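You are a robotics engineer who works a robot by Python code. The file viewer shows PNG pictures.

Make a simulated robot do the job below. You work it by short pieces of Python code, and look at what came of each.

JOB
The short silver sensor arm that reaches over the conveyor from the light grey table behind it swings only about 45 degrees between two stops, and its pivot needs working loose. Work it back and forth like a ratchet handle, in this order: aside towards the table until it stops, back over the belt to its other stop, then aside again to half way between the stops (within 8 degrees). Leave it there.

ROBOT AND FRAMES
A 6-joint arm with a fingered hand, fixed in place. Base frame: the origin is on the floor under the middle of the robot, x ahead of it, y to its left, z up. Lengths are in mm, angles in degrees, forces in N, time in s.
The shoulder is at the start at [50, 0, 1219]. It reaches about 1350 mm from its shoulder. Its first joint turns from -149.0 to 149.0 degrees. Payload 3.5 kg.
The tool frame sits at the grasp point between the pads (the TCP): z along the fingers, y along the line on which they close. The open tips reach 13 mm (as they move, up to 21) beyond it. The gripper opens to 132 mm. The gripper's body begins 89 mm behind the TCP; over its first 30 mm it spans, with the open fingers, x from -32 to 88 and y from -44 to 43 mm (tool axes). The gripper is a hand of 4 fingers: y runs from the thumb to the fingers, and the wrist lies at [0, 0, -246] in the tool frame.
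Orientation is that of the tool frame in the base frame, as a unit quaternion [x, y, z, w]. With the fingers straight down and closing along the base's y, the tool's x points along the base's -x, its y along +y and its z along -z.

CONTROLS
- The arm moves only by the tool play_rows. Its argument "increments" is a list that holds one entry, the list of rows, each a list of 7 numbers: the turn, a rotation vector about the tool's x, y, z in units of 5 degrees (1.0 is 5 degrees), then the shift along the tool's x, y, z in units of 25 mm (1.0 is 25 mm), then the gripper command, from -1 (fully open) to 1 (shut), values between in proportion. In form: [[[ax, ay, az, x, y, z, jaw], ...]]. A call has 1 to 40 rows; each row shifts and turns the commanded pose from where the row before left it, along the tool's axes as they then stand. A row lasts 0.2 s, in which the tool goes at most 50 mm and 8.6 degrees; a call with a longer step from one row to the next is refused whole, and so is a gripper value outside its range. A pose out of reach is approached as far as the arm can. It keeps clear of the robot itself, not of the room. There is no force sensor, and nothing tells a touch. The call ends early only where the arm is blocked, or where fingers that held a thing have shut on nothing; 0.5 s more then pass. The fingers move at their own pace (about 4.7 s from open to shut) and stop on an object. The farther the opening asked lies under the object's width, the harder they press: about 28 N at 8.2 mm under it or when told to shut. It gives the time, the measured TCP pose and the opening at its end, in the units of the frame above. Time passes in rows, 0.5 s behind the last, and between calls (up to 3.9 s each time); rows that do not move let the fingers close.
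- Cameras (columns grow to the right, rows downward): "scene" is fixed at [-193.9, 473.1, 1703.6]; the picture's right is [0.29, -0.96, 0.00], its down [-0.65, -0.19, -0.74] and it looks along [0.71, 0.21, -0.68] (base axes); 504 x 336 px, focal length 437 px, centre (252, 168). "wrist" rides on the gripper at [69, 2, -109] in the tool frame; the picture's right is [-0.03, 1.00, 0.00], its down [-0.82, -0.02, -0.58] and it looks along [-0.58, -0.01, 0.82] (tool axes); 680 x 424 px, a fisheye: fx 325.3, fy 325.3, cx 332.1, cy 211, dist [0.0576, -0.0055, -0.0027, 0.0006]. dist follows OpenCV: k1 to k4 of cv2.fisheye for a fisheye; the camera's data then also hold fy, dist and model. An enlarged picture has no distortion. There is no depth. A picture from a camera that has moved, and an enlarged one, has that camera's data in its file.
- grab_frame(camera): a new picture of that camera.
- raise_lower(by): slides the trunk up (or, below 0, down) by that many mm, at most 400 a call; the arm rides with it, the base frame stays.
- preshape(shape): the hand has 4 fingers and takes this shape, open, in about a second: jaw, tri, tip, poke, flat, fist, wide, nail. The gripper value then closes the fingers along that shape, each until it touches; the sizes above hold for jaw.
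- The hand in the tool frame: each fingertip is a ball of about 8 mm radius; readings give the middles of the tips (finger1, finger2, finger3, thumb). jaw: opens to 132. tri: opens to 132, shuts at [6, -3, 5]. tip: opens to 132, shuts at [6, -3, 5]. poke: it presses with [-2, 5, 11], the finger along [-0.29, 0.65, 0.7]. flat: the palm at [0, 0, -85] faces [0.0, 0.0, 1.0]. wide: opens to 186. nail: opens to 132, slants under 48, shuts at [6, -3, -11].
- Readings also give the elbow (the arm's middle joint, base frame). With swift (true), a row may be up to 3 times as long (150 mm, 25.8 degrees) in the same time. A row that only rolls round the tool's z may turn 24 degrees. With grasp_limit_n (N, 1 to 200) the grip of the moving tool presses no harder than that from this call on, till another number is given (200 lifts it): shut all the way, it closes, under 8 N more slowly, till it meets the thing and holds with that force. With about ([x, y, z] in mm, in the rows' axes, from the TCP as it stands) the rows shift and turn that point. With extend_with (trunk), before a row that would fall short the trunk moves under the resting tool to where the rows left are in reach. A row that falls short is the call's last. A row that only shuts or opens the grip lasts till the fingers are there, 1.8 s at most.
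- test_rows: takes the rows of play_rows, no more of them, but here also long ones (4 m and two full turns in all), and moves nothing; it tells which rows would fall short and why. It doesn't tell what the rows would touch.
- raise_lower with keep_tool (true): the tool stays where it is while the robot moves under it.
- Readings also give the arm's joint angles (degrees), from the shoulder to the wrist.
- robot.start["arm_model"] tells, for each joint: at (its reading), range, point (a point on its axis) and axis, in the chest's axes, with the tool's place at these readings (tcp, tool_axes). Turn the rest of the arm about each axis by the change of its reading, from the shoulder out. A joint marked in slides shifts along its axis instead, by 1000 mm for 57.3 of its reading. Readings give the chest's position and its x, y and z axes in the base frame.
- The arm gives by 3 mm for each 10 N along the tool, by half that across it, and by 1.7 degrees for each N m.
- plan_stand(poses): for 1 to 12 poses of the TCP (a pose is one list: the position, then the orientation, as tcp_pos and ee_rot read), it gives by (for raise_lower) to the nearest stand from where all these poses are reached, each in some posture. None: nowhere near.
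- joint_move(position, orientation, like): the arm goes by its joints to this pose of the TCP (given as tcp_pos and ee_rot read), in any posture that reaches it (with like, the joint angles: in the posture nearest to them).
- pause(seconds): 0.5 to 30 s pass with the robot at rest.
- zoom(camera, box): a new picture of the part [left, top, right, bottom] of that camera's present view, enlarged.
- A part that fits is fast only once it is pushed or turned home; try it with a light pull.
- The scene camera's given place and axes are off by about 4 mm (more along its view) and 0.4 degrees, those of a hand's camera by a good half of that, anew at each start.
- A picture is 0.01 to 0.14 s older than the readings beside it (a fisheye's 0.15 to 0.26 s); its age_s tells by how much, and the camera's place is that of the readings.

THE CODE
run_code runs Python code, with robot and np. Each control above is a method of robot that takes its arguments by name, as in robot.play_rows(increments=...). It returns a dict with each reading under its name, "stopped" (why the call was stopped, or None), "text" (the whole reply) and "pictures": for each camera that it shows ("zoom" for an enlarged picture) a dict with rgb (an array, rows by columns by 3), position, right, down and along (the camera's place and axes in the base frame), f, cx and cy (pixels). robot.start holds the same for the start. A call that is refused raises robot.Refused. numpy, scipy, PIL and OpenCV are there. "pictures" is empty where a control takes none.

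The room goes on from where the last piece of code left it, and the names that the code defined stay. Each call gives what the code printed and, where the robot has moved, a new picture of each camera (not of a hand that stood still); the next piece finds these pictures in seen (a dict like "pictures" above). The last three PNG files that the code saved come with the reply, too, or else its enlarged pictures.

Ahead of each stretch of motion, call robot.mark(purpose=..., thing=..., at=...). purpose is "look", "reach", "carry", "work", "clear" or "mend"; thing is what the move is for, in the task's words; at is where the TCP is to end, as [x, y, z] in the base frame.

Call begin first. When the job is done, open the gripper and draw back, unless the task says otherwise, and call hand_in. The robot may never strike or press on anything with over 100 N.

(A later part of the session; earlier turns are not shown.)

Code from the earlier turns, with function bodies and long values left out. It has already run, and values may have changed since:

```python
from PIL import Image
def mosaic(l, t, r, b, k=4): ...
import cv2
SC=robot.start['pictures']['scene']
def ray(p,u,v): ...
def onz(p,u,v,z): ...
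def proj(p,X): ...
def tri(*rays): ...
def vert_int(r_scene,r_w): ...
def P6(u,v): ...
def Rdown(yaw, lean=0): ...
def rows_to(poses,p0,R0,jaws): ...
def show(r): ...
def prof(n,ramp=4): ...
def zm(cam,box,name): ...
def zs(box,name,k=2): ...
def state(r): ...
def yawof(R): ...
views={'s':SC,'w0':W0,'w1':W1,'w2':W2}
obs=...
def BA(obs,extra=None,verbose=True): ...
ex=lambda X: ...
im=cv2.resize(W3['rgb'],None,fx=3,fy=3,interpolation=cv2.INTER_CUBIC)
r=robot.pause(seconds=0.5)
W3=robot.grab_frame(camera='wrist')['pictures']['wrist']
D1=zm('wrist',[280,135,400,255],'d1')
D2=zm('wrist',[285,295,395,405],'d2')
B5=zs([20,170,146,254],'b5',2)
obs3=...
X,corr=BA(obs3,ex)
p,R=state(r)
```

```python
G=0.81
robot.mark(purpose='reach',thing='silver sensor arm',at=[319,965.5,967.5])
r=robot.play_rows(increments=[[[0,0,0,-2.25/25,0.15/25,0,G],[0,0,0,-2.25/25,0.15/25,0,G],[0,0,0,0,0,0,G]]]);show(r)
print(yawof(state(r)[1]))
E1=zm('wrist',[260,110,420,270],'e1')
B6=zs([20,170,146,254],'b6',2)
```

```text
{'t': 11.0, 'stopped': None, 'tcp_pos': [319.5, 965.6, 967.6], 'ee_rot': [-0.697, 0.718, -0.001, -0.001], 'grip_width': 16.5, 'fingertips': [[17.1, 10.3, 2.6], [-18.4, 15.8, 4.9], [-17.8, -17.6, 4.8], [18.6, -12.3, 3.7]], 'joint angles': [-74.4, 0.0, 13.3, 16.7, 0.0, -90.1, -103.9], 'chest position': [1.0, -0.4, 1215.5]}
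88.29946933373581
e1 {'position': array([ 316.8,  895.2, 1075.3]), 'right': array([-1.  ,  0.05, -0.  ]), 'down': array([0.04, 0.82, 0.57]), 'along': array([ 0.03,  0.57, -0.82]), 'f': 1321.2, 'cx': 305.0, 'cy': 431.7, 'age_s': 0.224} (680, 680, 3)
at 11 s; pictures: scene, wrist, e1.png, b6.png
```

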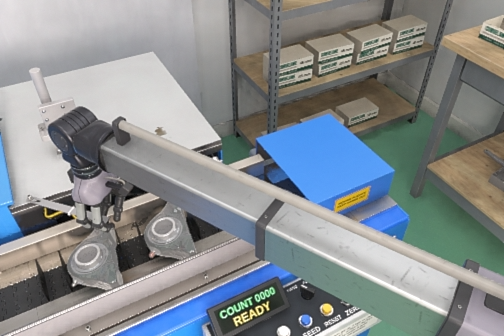

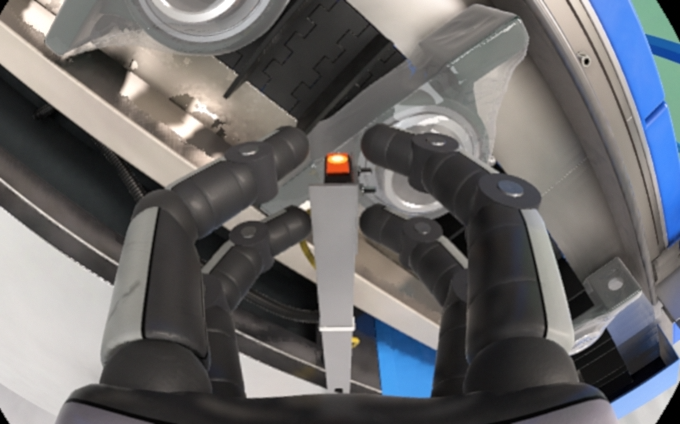

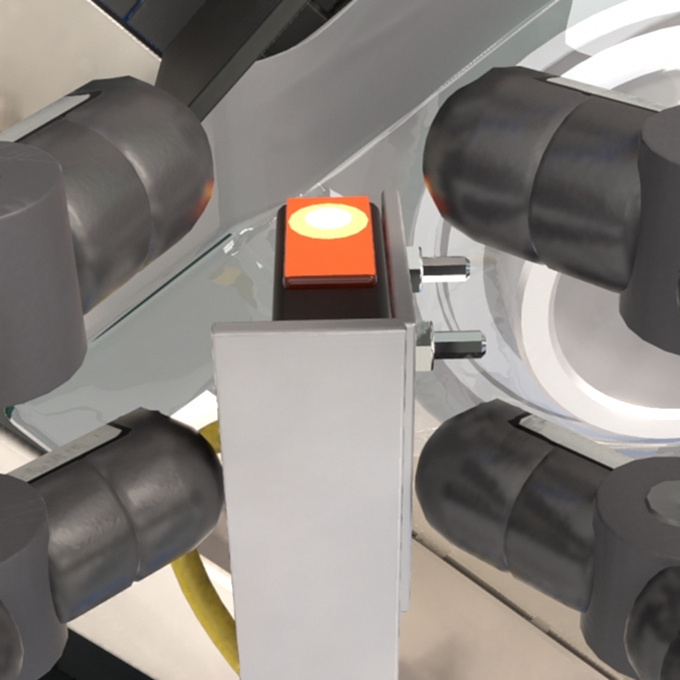

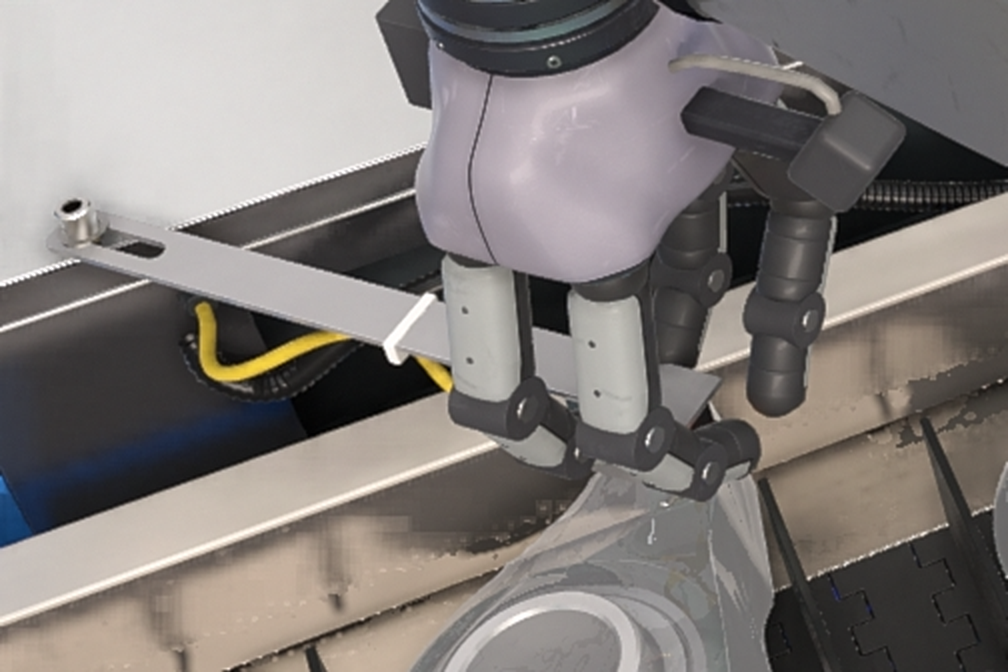

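```python
PIV=X['screwtop'].copy(); ZB=966.6
def lamp_scene(guess):
    a=np.radians(-91.6+guess);P=np.r_[PIV[:2]+207.5*np.array([np.cos(a),np.sin(a)]),944]
    return proj(SC,P)
def lamp_wrist():
    z=robot.zoom(camera='wrist',box=[260,110,420,270])['pictures']['zoom'];return z
def report(r):
    p,R=state(r);f=np.array(r['fingertips']);mid=p+R.apply([-18,0,0]);d=mid[:2]-PIV[:2]
    m2=p+R.apply((f[1]+f[2])/2);d2=m2[:2]-PIV[:2]
    print('t',r['t'],'stop',r['stopped'],'cmd %.1f hand %.2f tips %.2f rad %.1f z %.1f yaw %.2f'%(cmd,np.degrees(np.arctan2(d[1],d[0]))+91.45,np.degrees(np.arctan2(d2[1],d2[0]))+91.45,np.hypot(*d),p[2],yawof(R)-88.4),'toolz',R.apply([0,0,1])*57.3,'w',r['grip_width'],f[1],f[2],r['joint angles'])
def tcp_at(a):
    a=np.radians(-91.45+a);return [float(PIV[0]+204*np.cos(a)),float(PIV[1]+204*np.sin(a)),967.5]
cmd=0
def swing(steps):
    global cmd,r
    r=robot.play_rows(increments=[[[0,0,-float(a)/5,0,0,0,G] for a in steps]],about=[-204,0,0])
    cmd+=sum(steps);report(r);return r
report(r)
robot.mark(purpose='work',thing='silver sensor arm, aside towards the table to its stop',at=tcp_at(33))
swing([1,1.5,2,1.5])
E1=zm('wrist',[220,100,460,300],'e1')
B6=zs([20,170,146,254],'b6',2)
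```

```text
t 11.0 stop None cmd 0.0 hand 0.07 tips 0.35 rad 185.7 z 967.6 yaw -0.10 toolz [ -0.    -0.16 -57.3 ] w 16.5 [-18.4  15.8   4.9] [-17.8 -17.6   4.8] [-74.4, 0.0, 13.3, 16.7, 0.0, -90.1, -103.9]
t 12.3 stop None cmd 6.0 hand 5.64 tips 4.97 rad 186.1 z 966.7 yaw 6.06 toolz [ -0.16  -0.01 -57.3 ] w 17.0 [-17.8  17.4   4.6] [-17.9 -13.1   4.3] [-73.3, 0.0, 13.5, 16.8, 0.1, -90.1, -111.3]
e1 {'position': array([ 344.5,  897.9, 1075.8]), 'right': array([-1.  , -0.06,  0.  ]), 'down': array([-0.04,  0.81,  0.58]), 'along': array([-0.04,  0.58, -0.82]), 'f': 856.5, 'cx': 315.6, 'cy': 372.8, 'age_s': 0.23} (680, 680, 3)
at 12 s; pictures: scene, wrist, e1.png, b6.png
```

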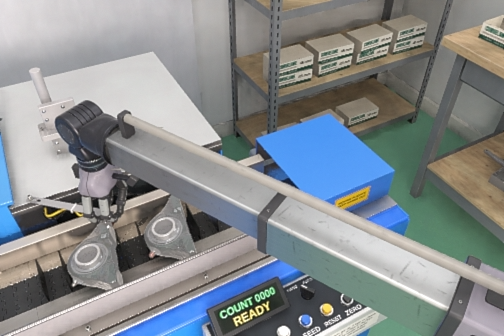

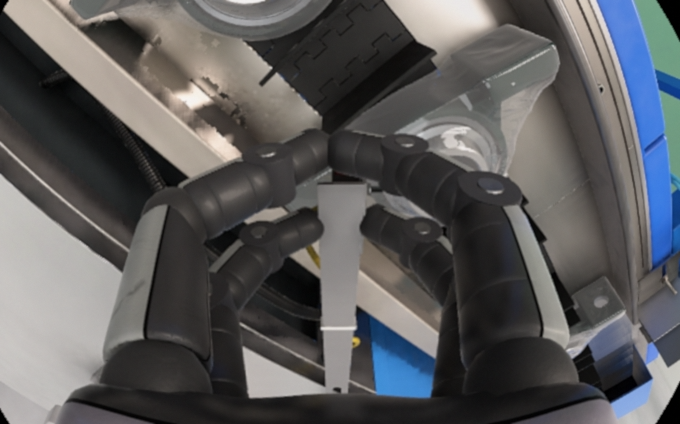

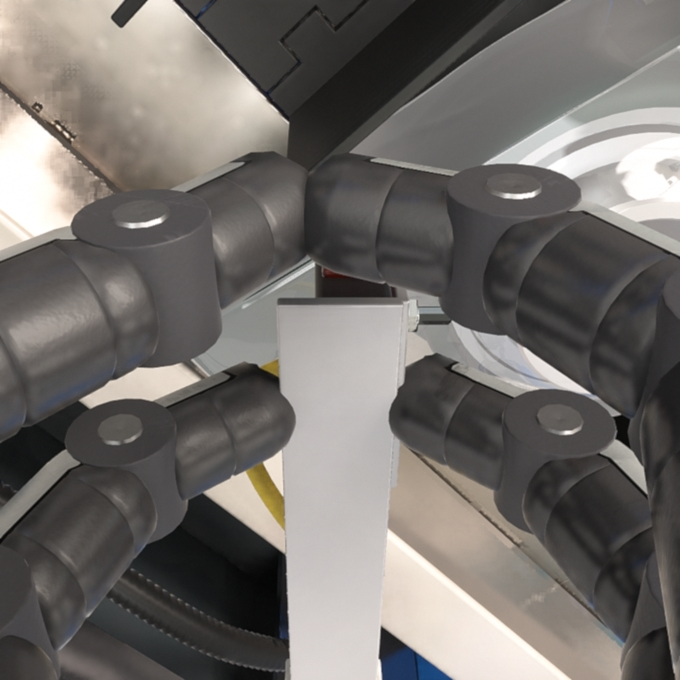

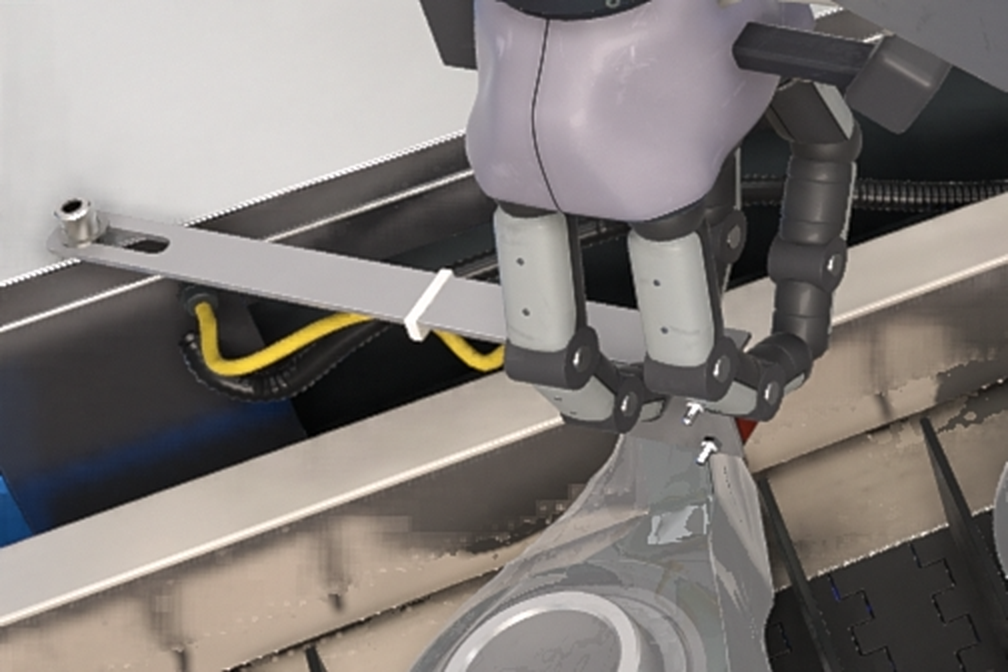

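```python
def cam_corr(p,v='s'):
    q=dict(p);o=np.array(p['position'])
    for k in ('right','down','along'): oo,q[k]=corr(v,(o,np.array(p[k])),p)
    q['position']=oo;return q
def polar(z,a0,a1,r0=20,r1=215,zz=ZB):
    q=cam_corr(z);A=np.arange(a0,a1,0.05);Rr=np.arange(r0,r1,0.25)
    aa,rr=np.meshgrid(np.radians(A-91.6),Rr,indexing='ij')
    P=np.stack([PIV[0]+rr*np.cos(aa),PIV[1]+rr*np.sin(aa),zz+0*aa],-1)-q['position']
    w=P@q['along'];u=q['cx']+q['f']*(P@q['right'])/w-.5;v=q['cy']+q['f']*(P@q['down'])/w-.5
    return cv2.remap(z['rgb'],u.astype('f4'),v.astype('f4'),cv2.INTER_LINEAR),A,Rr
def topview(z,ang,zz=ZB,k=5):
    q=cam_corr(z);a=np.radians(ang-91.6);e=np.array([np.cos(a),np.sin(a)]);nn=np.array([-e[1],e[0]])
    L,T=np.meshgrid(np.arange(-20,230,1/k),np.arange(50,-40,-1/k))
    P=np.stack([PIV[0]+L*e[0]+T*nn[0],PIV[1]+L*e[1]+T*nn[1],zz+0*L],-1)-q['position']
    w=P@q['along'];u=q['cx']+q['f']*(P@q['right'])/w-.5;v=q['cy']+q['f']*(P@q['down'])/w-.5
    return cv2.remap(z['rgb'],u.astype('f4'),v.astype('f4'),cv2.INTER_CUBIC)
def barangle(guess,z=None,save='top'):
    if z is None: z=robot.zoom(camera='scene',box=[20,165,125,235])['pictures']['zoom']
    q=cam_corr(z);g=cv2.cvtColor(z['rgb'],cv2.COLOR_RGB2GRAY).astype('f4')
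    def samp(ang,L,T,zz):
        a=np.radians(ang-91.6);e=np.array([np.cos(a),np.sin(a)]);nn=np.array([-e[1],e[0]])
        P=np.stack([PIV[0]+L*e[0]+T*nn[0],PIV[1]+L*e[1]+T*nn[1],zz+0*L],-1)-q['position']
        w=P@q['along'];u=q['cx']+q['f']*(P@q['right'])/w-.5;v=q['cy']+q['f']*(P@q['down'])/w-.5
        return cv2.remap(g,u[None].astype('f4'),v[None].astype('f4'),cv2.INTER_LINEAR)[0]
    L=np.arange(45,104,.5);A=np.arange(guess-7,guess+7,.05)
    s1=[np.mean(samp(a,L,8.9,ZB)-samp(a,L,9.9,ZB)) for a in A]
    s2=[np.mean(np.abs(samp(a,L,-8.9,ZB-2.5)-samp(a,L,-9.9,ZB-2.5))) for a in A]
    a1=A[np.argmax(s1)];a2=A[np.argmax(s2)]
    if save:
        im=topview(z,a1).copy()
        for t in (9.4,-9.4): 
            for x in range(0,1250,25): cv2.line(im,(x,int((50-t)*5)),(x+6,int((50-t)*5)),(255,0,0),1)
        Image.fromarray(im).save(save+'.png')
    print('bar angle far edge %.2f near edge %.2f'%(a1,a2));return a1
def unk(z,k): 
    z=dict(z);z['f']/=k;z['cx']/=k;z['cy']/=k;return z
barangle(0,unk(B5,2),'top0');barangle(5)
# finger joints on the +y side, outer finger
p,R=state(r)
for nm,a,b in [('outer distal',(772,393),(513,185)),('inner distal',(626,406),(560,418))]:
    P,e=tri(corr('s',ray(B6,*a),B6),corr('w',ray(E1,*b),E1));print(nm,R.inv().apply(P-p),e)
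for nm,b,x in [('outer -y',(141,212),28),('inner -y',(120,428),-8)]:
    o,d=corr('w',ray(E1,*b),E1);o=R.inv().apply(o-p);d=R.inv().apply(d);print(nm,o+d*(x-o[0])/d[0])
e=(X['tfr']-X['tl'])[:2];e/=np.linalg.norm(e);print(np.degrees(np.arctan2(e[1],e[0])),np.array([-e[1],e[0]])@(PIV-X['tl'])[:2])
```

```text
bar angle far edge -0.55 near edge 0.20
bar angle far edge 4.30 near edge 5.05
outer distal [ 25.96  23.09 -11.98] [np.float64(0.4793778290218167), np.float64(0.47937782902184595)]
inner distal [-12.    34.46  -9.69] [np.float64(0.5756041090730379), np.float64(0.575604109073464)]
outer -y [ 28.   -20.32 -20.73]
inner -y [ -8.   -29.52 -14.17]
-44.97980848226388 7.428736622295143
at 12 s; pictures: top0.png, top.png
```

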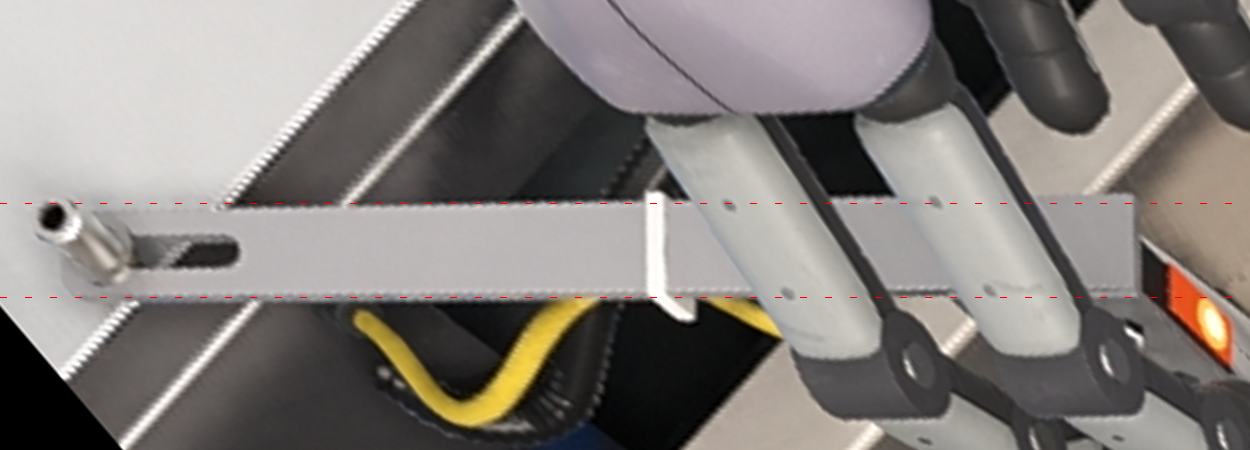

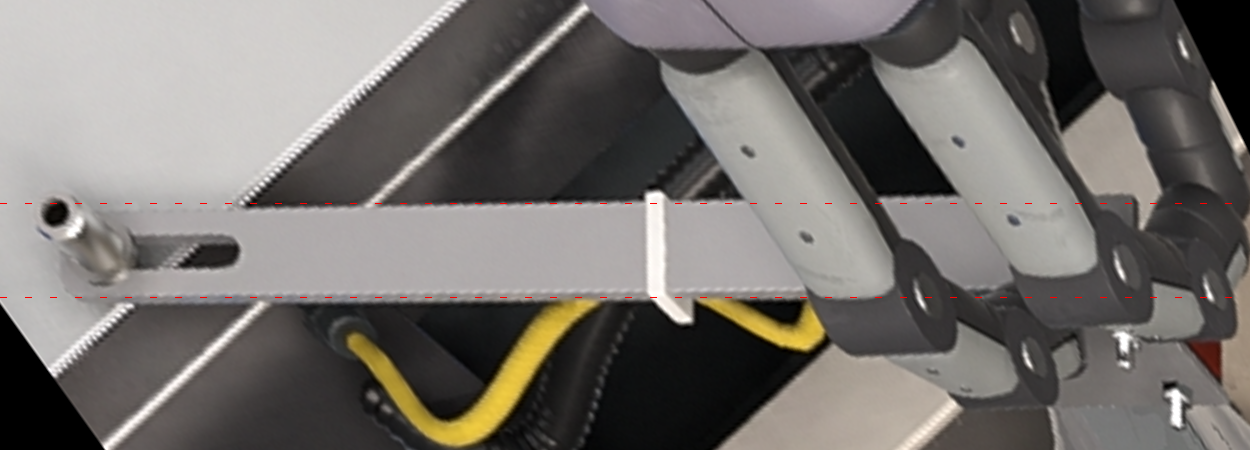

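```python
def meas(g): return barangle(g)+0.55
bar=4.85
for st in (5,5,5,4,4,3):
    swing([st/2,st/2]);b=meas(cmd-2.5);print('   bar',round(b,2),'lag',round(cmd-b,2));bar=b
    if cmd-b>2.0 or r['stopped'] or cmd-b<0: break
E1=zm('wrist',[220,100,460,300],'e1')
B6=zs([20,150,146,234],'b6',2)
```

```text
t 13.2 stop None cmd 11.0 hand 10.61 tips 9.93 rad 186.1 z 967.9 yaw 11.42 toolz [  0.    0.  -57.3] w 18.0 [-18.3  16.5   3.8] [-17.9 -12.1   3.1] [-72.4, 0.0, 13.7, 17.0, 0.0, -90.0, -117.3]
bar angle far edge 8.90 near edge 9.70
   bar 9.45 lag 1.55
t 14.1 stop None cmd 16.0 hand 15.29 tips 14.54 rad 184.7 z 967.7 yaw 16.14 toolz [ -0.32  -0.04 -57.3 ] w 18.4 [-17.3  16.9   5. ] [-17.9 -12.1   3.1] [-71.5, 0.0, 13.9, 17.2, 0.4, -90.2, -123.0]
bar angle far edge 13.65 near edge 14.45
   bar 14.2 lag 1.8
t 15.3 stop None cmd 21.0 hand 20.47 tips 19.87 rad 186.1 z 967.4 yaw 21.23 toolz [ -0.16  -0.03 -57.3 ] w 18.9 [-18.1  17.4   5.1] [-18.1 -13.5   3.6] [-70.7, 0.0, 14.2, 17.5, 0.0, -90.1, -128.7]
bar angle far edge 18.55 near edge 19.50
   bar 19.1 lag 1.9
t 16.5 stop None cmd 25.0 hand 24.64 tips 24.08 rad 186.4 z 968.8 yaw 25.11 toolz [  0.29  -0.19 -57.3 ] w 22.0 [-17.9  17.6   6.6] [-18.1 -13.9   4.1] [-70.2, 0.0, 14.5, 17.8, -0.2, -90.1, -133.3]
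bar angle far edge 23.05 near edge 23.90
   bar 23.6 lag 1.4
t 17.6 stop None cmd 29.0 hand 28.09 tips 27.45 rad 186.6 z 968.3 yaw 29.08 toolz [ -0.12  -0.2  -57.3 ] w 19.3 [-17.2  17.5   4.7] [-18.  -13.3   2.6] [-69.6, 0.0, 14.8, 18.1, 0.1, -90.2, -137.8]
bar angle far edge 26.85 near edge 27.65
   bar 27.4 lag 1.6
t 18.8 stop None cmd 32.0 hand 31.83 tips 31.08 rad 185.8 z 968.5 yaw 32.37 toolz [  0.29  -0.43 -57.3 ] w 18.8 [-17.2  17.5   4.7] [-18.1 -12.6   3.5] [-69.3, 0.0, 15.2, 18.2, -0.3, -90.2, -141.5]
bar angle far edge 30.25 near edge 31.00
   bar 30.8 lag 1.2
e1 {'position': array([ 461.3,  935.5, 1077.3]), 'right': array([-0.87, -0.49, -0.  ]), 'down': array([-0.4 ,  0.72,  0.57]), 'along': array([-0.28,  0.5 , -0.82]), 'f': 856.5, 'cx': 315.6, 'cy': 372.8, 'age_s': 0.231} (680, 680, 3)
at 19 s; pictures: scene, wrist, top.png, e1.png, b6.png
```

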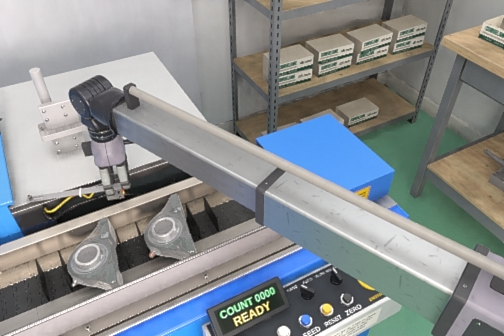

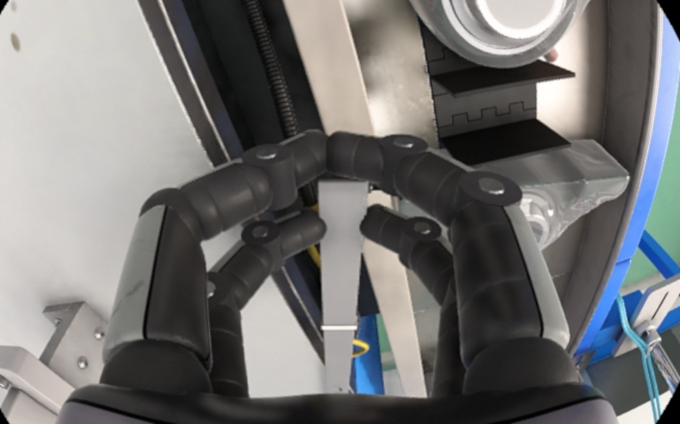

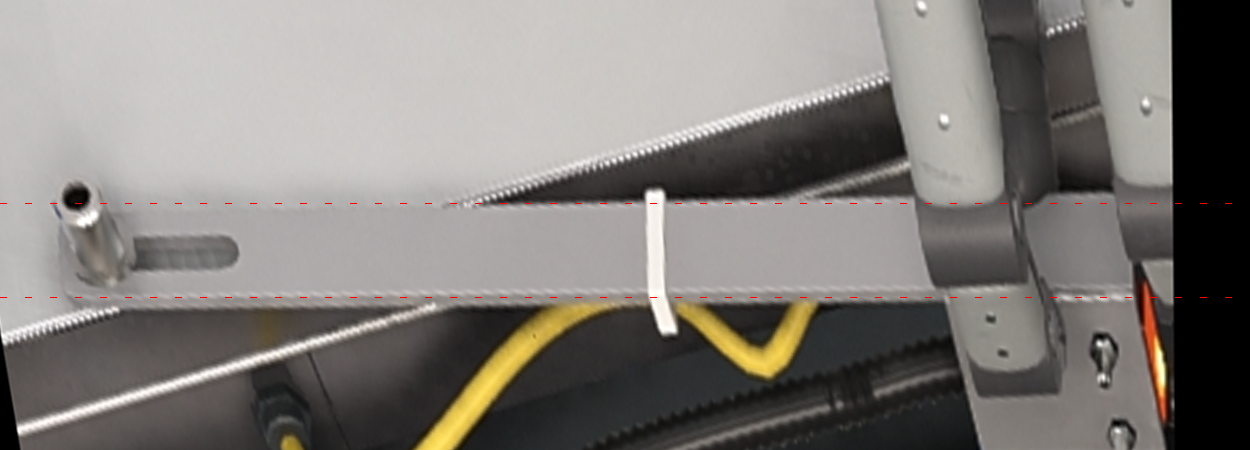

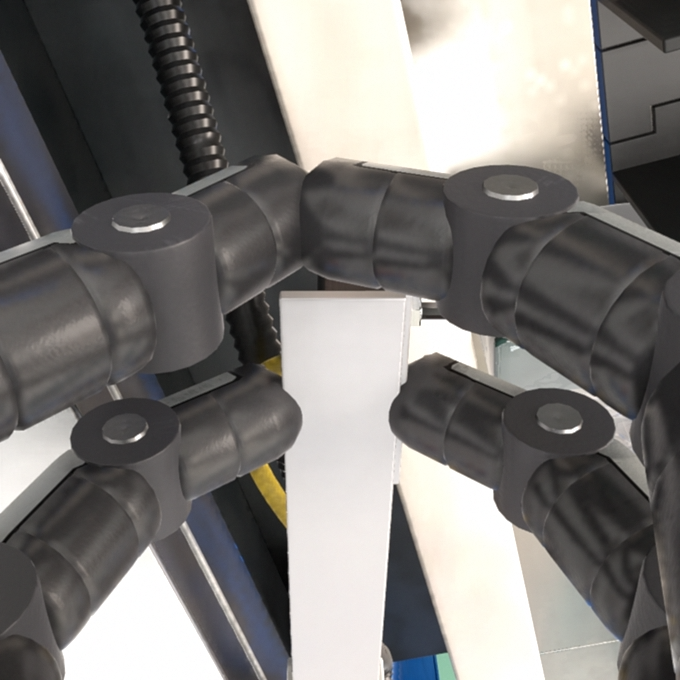

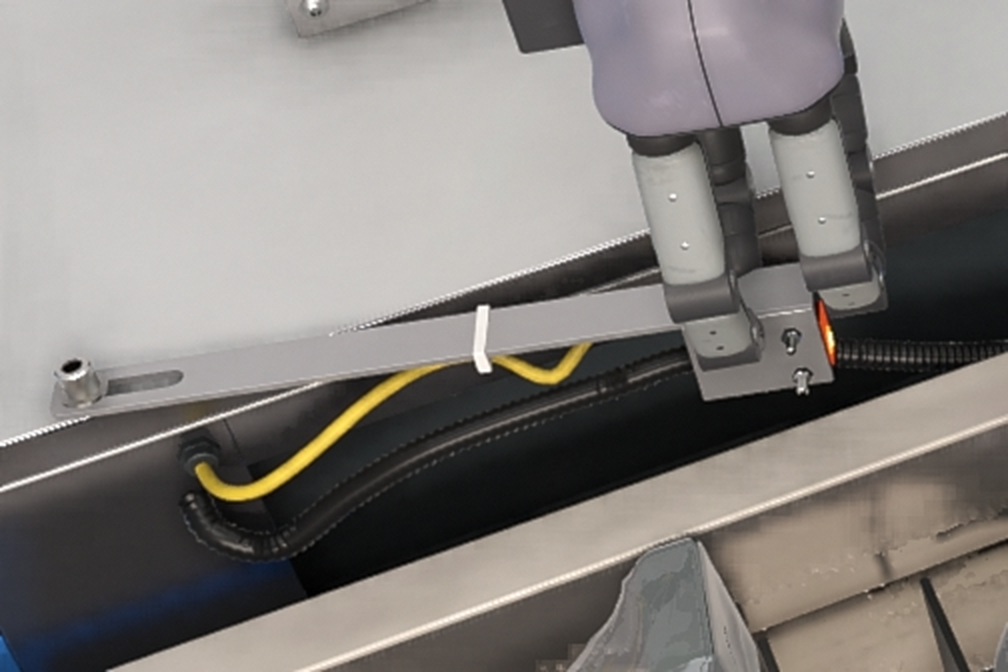

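```python
swing([1.5,1.5]);b=meas(cmd-2.5);print('   bar',round(b,2),'lag',round(cmd-b,2))
E1=zm('wrist',[220,100,460,300],'e1')
B6=zs([20,150,146,234],'b6',2)
```

```text
t 19.9 stop None cmd 35.0 hand 35.07 tips 34.34 rad 185.4 z 967.6 yaw 35.39 toolz [ -0.21  -0.15 -57.3 ] w 18.7 [-17.2  17.5   4.7] [-17.8 -12.8   3.2] [-68.8, 0.0, 15.7, 18.2, 0.1, -90.1, -145.0]
bar angle far edge 33.55 near edge 34.30
   bar 34.1 lag 0.9
e1 {'position': array([ 473.1,  941.7, 1076.8]), 'right': array([-0.84, -0.53,  0.  ]), 'down': array([-0.44,  0.69,  0.58]), 'along': array([-0.31,  0.49, -0.82]), 'f': 856.5, 'cx': 315.6, 'cy': 372.8, 'age_s': 0.223} (680, 680, 3)
at 20 s; pictures: scene, wrist, top.png, e1.png, b6.png
```

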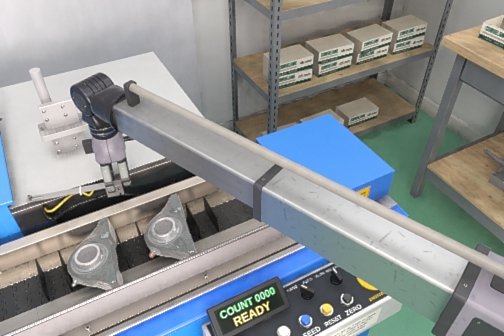

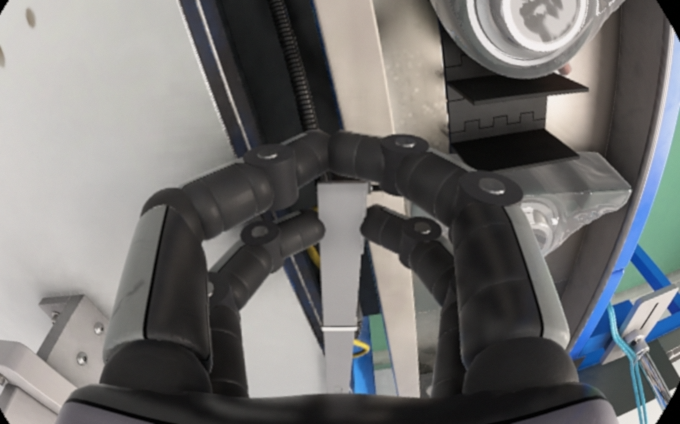

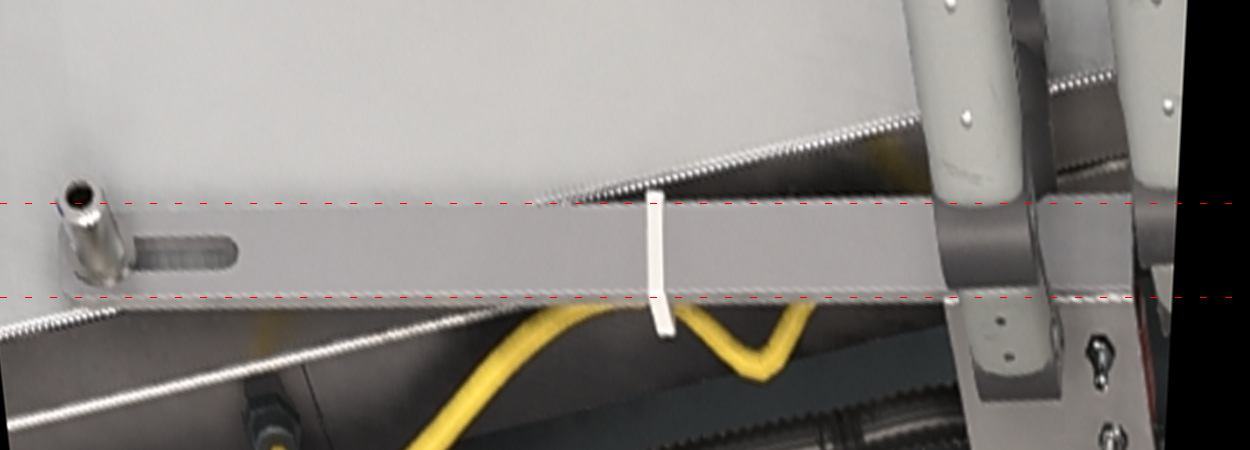

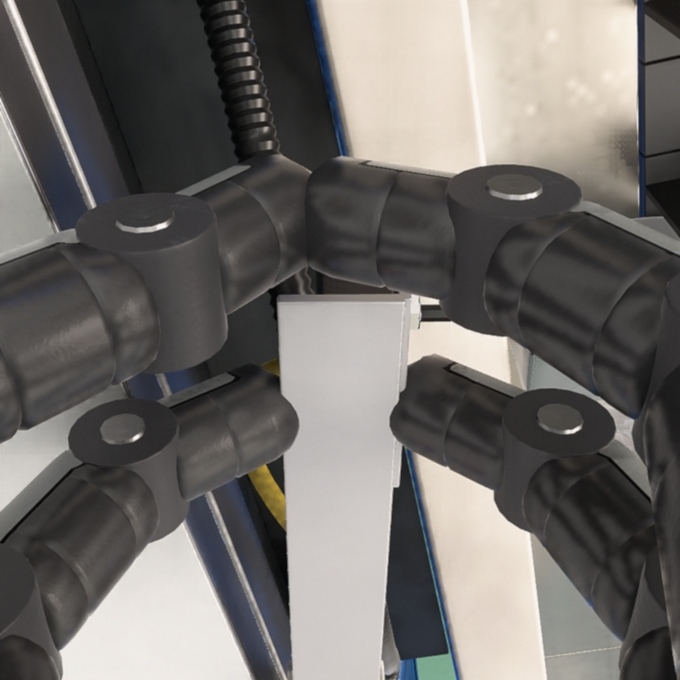

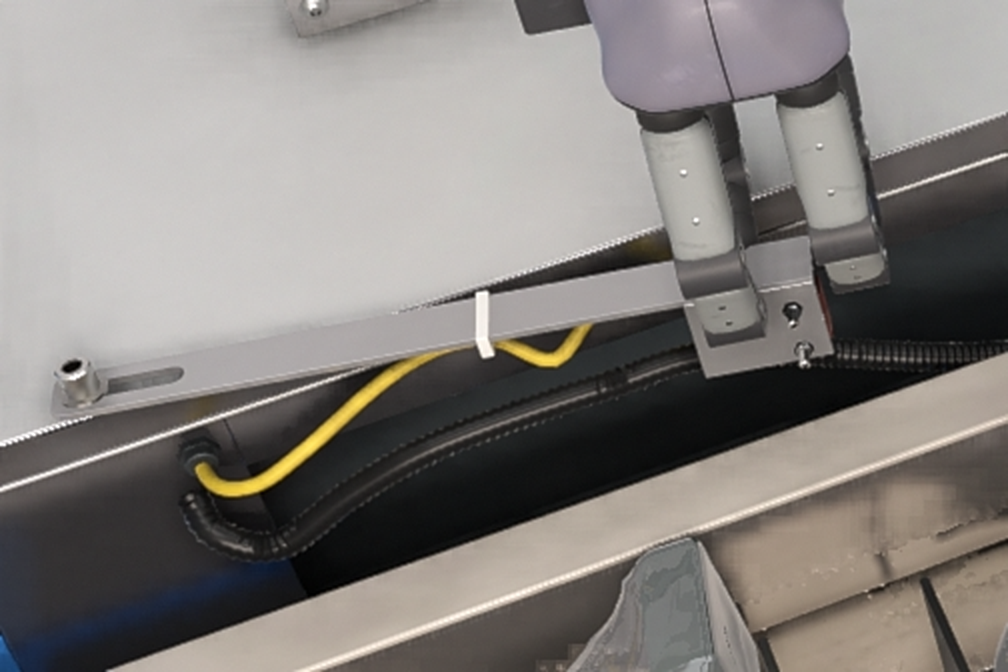

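```python
swing([1,1]);b=meas(cmd-2.5);print('   bar',round(b,2),'lag',round(cmd-b,2))
E1=zm('wrist',[220,100,460,300],'e1')
E2=zm('wrist',[250,190,370,340],'e2')
```

```text
t 20.9 stop None cmd 37.0 hand 36.16 tips 35.08 rad 184.4 z 968.2 yaw 37.34 toolz [ -0.46  -0.15 -57.3 ] w 19.2 [-18.1  18.2   5.1] [-17.9 -11.3   2.5] [-68.6, 0.0, 16.0, 18.2, 0.3, -90.4, -147.1]
bar angle far edge 30.35 near edge 35.10
   bar 30.9 lag 6.1
e1 {'position': array([ 480.3,  947.2, 1075.9]), 'right': array([-0.83, -0.56,  0.01]), 'down': array([-0.45,  0.68,  0.58]), 'along': array([-0.33,  0.48, -0.82]), 'f': 856.5, 'cx': 315.6, 'cy': 372.8, 'age_s': 0.232} (680, 680, 3)
e2 {'position': array([ 480.3,  947.2, 1075.7]), 'right': array([-0.83, -0.56,  0.01]), 'down': array([-0.45,  0.68,  0.58]), 'along': array([-0.33,  0.48, -0.81]), 'f': 1392.5, 'cx': 441.9, 'cy': 91.3, 'age_s': 0.229} (680, 680, 3)
at 21 s; pictures: scene, wrist, top.png, e1.png, e2.png
```

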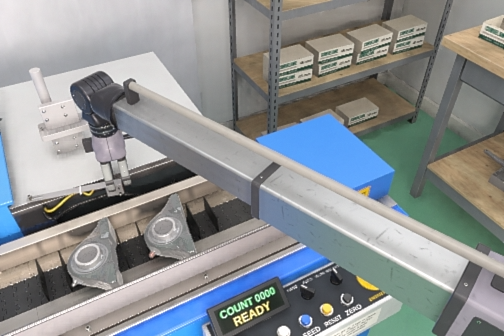

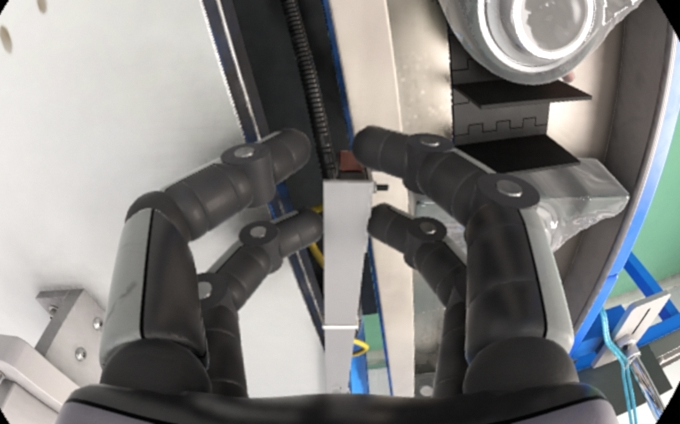

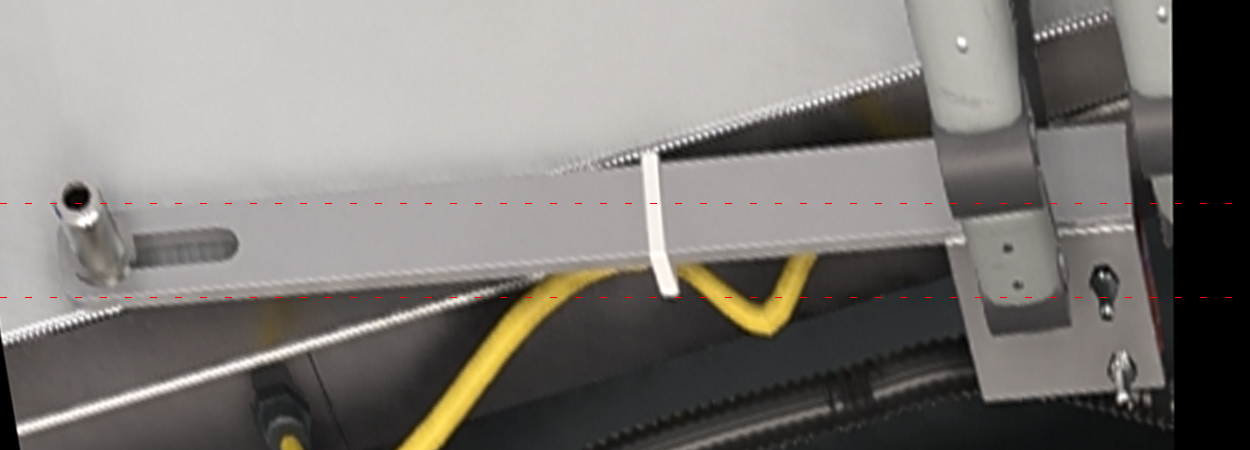

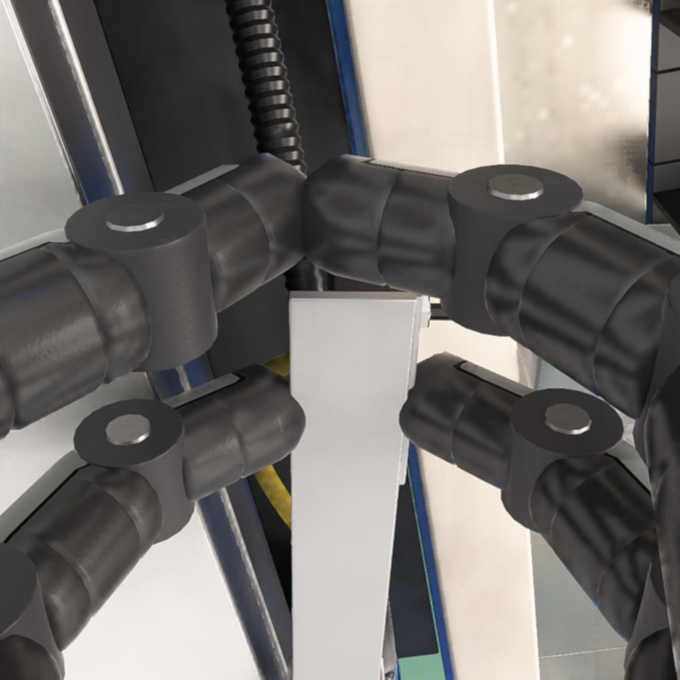

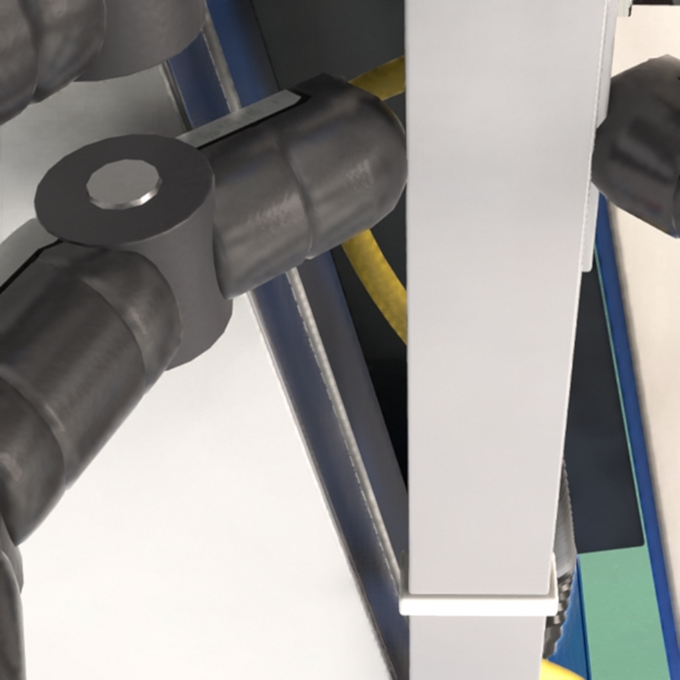

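```python
g=robot.grab_frame(camera='wrist');print(g['text'])
def meas(g,save='top'):
    z=robot.zoom(camera='scene',box=[20,165,125,235])['pictures']['zoom']
    q=cam_corr(z);gr=cv2.cvtColor(z['rgb'],cv2.COLOR_RGB2GRAY).astype('f4')
    def samp(ang,L,T,zz):
        a=np.radians(ang-91.6);e=np.array([np.cos(a),np.sin(a)]);nn=np.array([-e[1],e[0]])
        P=np.stack([PIV[0]+L*e[0]+T*nn[0],PIV[1]+L*e[1]+T*nn[1],zz+0*L],-1)-q['position']
        w=P@q['along'];u=q['cx']+q['f']*(P@q['right'])/w-.5;v=q['cy']+q['f']*(P@q['down'])/w-.5
        return cv2.remap(gr,u[None].astype('f4'),v[None].astype('f4'),cv2.INTER_LINEAR)[0]
    L=np.arange(45,104,.5);A=np.arange(g-7,g+7,.05)
    s2=[np.median(samp(a,L,-8.9,ZB-2.5)-samp(a,L,-9.9,ZB-2.5)) for a in A]
    L=np.arange(116,140,.5)
    s1=[np.median(samp(a,L,8.9,ZB)-samp(a,L,9.9,ZB)) for a in A]
    a2=A[np.argmax(s2)]-.2;a1=A[np.argmax(s1)]+.25
    im=topview(z,a2).copy()
    for t in (9.4,-9.4):
        for x in range(0,1250,25): cv2.line(im,(x,int((50-t)*5)),(x+6,int((50-t)*5)),(255,0,0),1)
    Image.fromarray(im).save(save+'.png')
    print('   bar near %.2f far %.2f lag %.2f'%(a2,a1,cmd-a2));return a2
meas(35)
E2=zm('wrist',[250,190,370,340],'e2')
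p,R=state(r)
for uv in [(247,292),(392,679)]:
    o,d=corr('w',ray(E2,*uv),E2);print(R.inv().apply(o+d*(963.3-o[2])/d[2]-p))
```

```text
taken
   bar near 34.85 far 34.85 lag 2.15
e2 {'position': array([ 480.5,  947.4, 1075.5]), 'right': array([-0.83, -0.56,  0.01]), 'down': array([-0.45,  0.68,  0.58]), 'along': array([-0.33,  0.47, -0.82]), 'f': 1392.5, 'cx': 441.9, 'cy': 91.3, 'age_s': 0.217} (680, 680, 3)
[-36.71 -24.5    4.8 ]
[-111.3   -12.23    5.09]
at 24 s; pictures: top.png, e2.png
```

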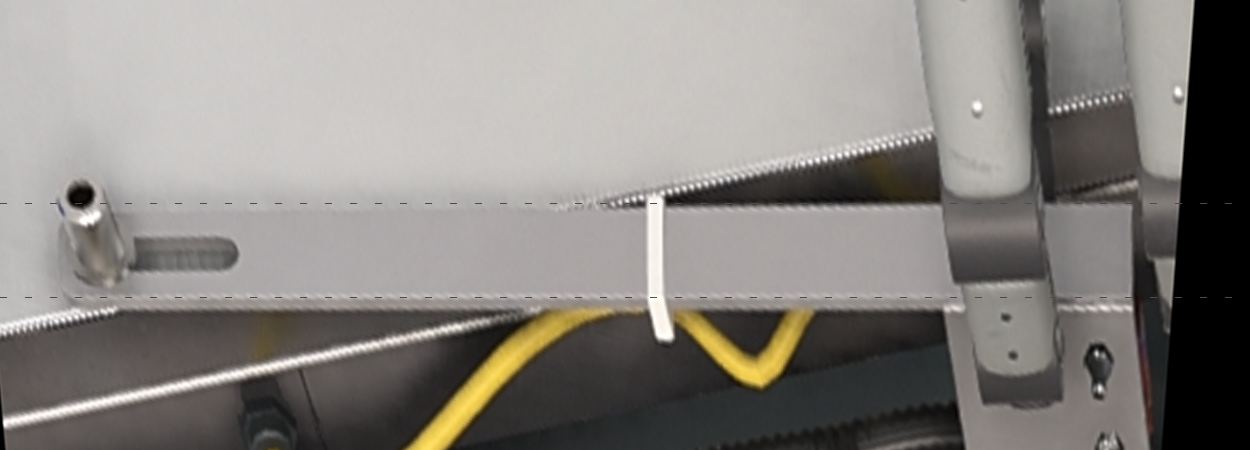

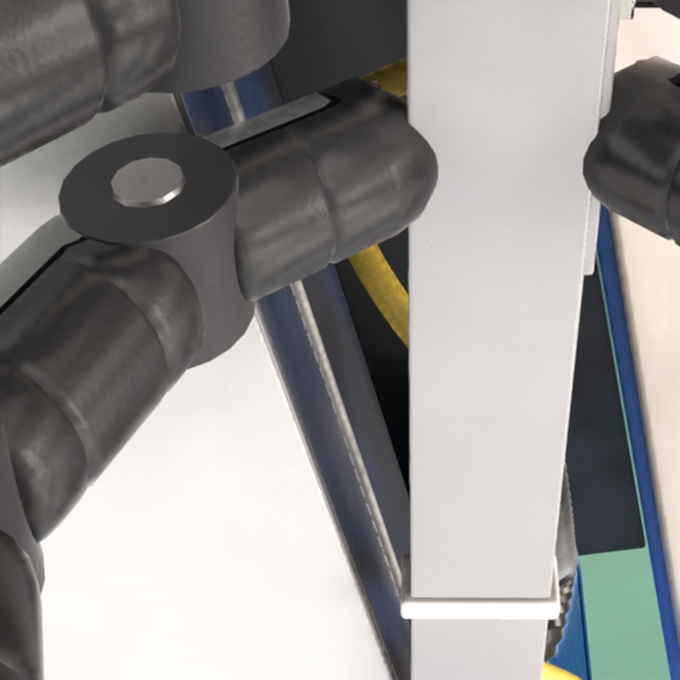

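```python
swing([.75,.75]);b=meas(35)
E2=zm('wrist',[250,190,370,340],'e2')
```

```text
t 26.7 stop None cmd 38.5 hand 37.20 tips 35.28 rad 184.7 z 968.7 yaw 38.78 toolz [ -0.36  -0.46 -57.3 ] w 18.9 [-18.2  20.7   6. ] [-18.2  -8.4   2. ] [-68.5, 0.0, 16.3, 18.2, 0.3, -90.6, -148.5]
   bar near 34.85 far 34.85 lag 3.65
e2 {'position': array([ 485.9,  949.7, 1077.1]), 'right': array([-0.81, -0.58,  0.01]), 'down': array([-0.47,  0.67,  0.58]), 'along': array([-0.34,  0.46, -0.82]), 'f': 1392.5, 'cx': 441.9, 'cy': 91.3, 'age_s': 0.242} (680, 680, 3)
at 27 s; pictures: scene, wrist, top.png, e2.png
```

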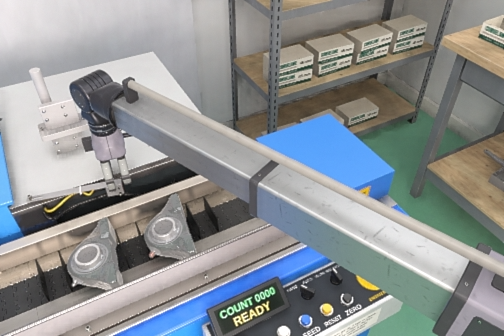

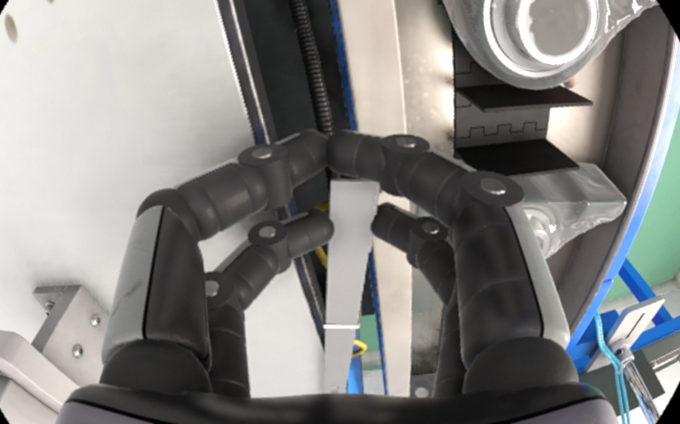

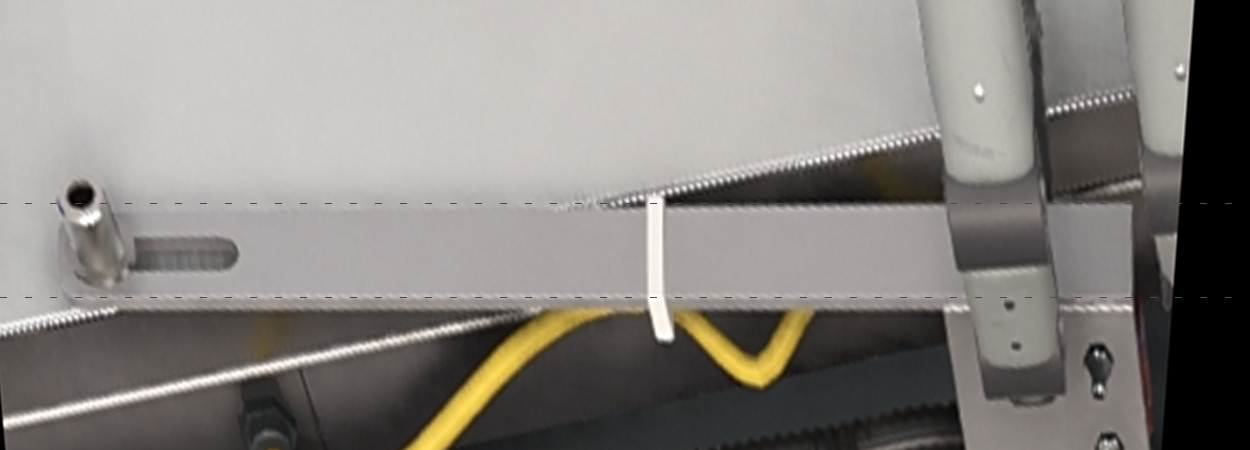

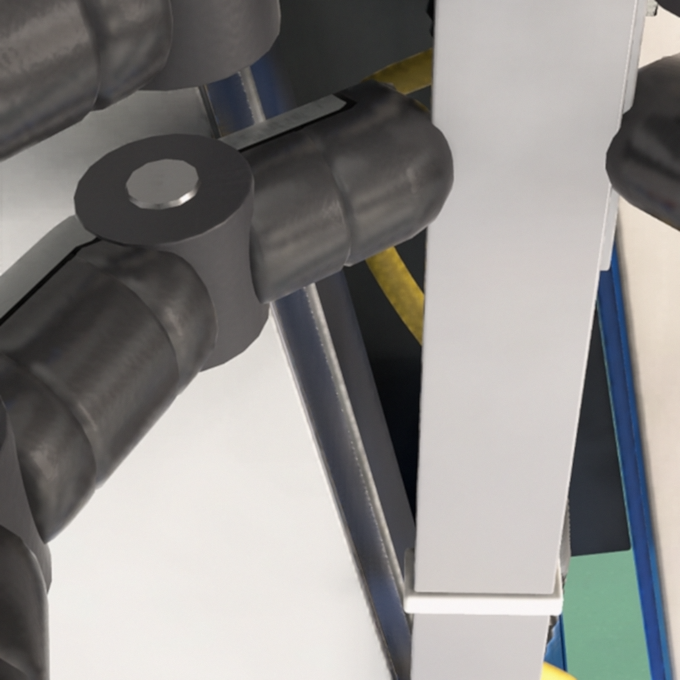

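```python
HI=b
robot.mark(purpose='work',thing='silver sensor arm, back over the belt to its other stop',at=tcp_at(-12))
st=np.diff(np.r_[0,prof(16,3)])*(-7-cmd)
swing(list(st));b=meas(cmd+2)
E1=zm('wrist',[220,100,460,300],'e1')
```

```text
t 30.7 stop None cmd -7.0 hand -6.46 tips -7.30 rad 184.1 z 970.2 yaw -6.91 toolz [  0.8    1.   -57.29] w 17.0 [-18.6  14.6   4.3] [-17.5  -9.2  -1.9] [-75.9, 0.0, 13.9, 15.7, -0.5, -88.9, -95.7]
   bar near -6.40 far -6.40 lag -0.60
e1 {'position': array([ 282.7,  899.3, 1076. ]), 'right': array([-0.98,  0.17, -0.01]), 'down': array([0.13, 0.79, 0.59]), 'along': array([ 0.11,  0.58, -0.81]), 'f': 856.5, 'cx': 315.6, 'cy': 372.8, 'age_s': 0.222} (680, 680, 3)
at 31 s; pictures: scene, wrist, top.png, e1.png
```

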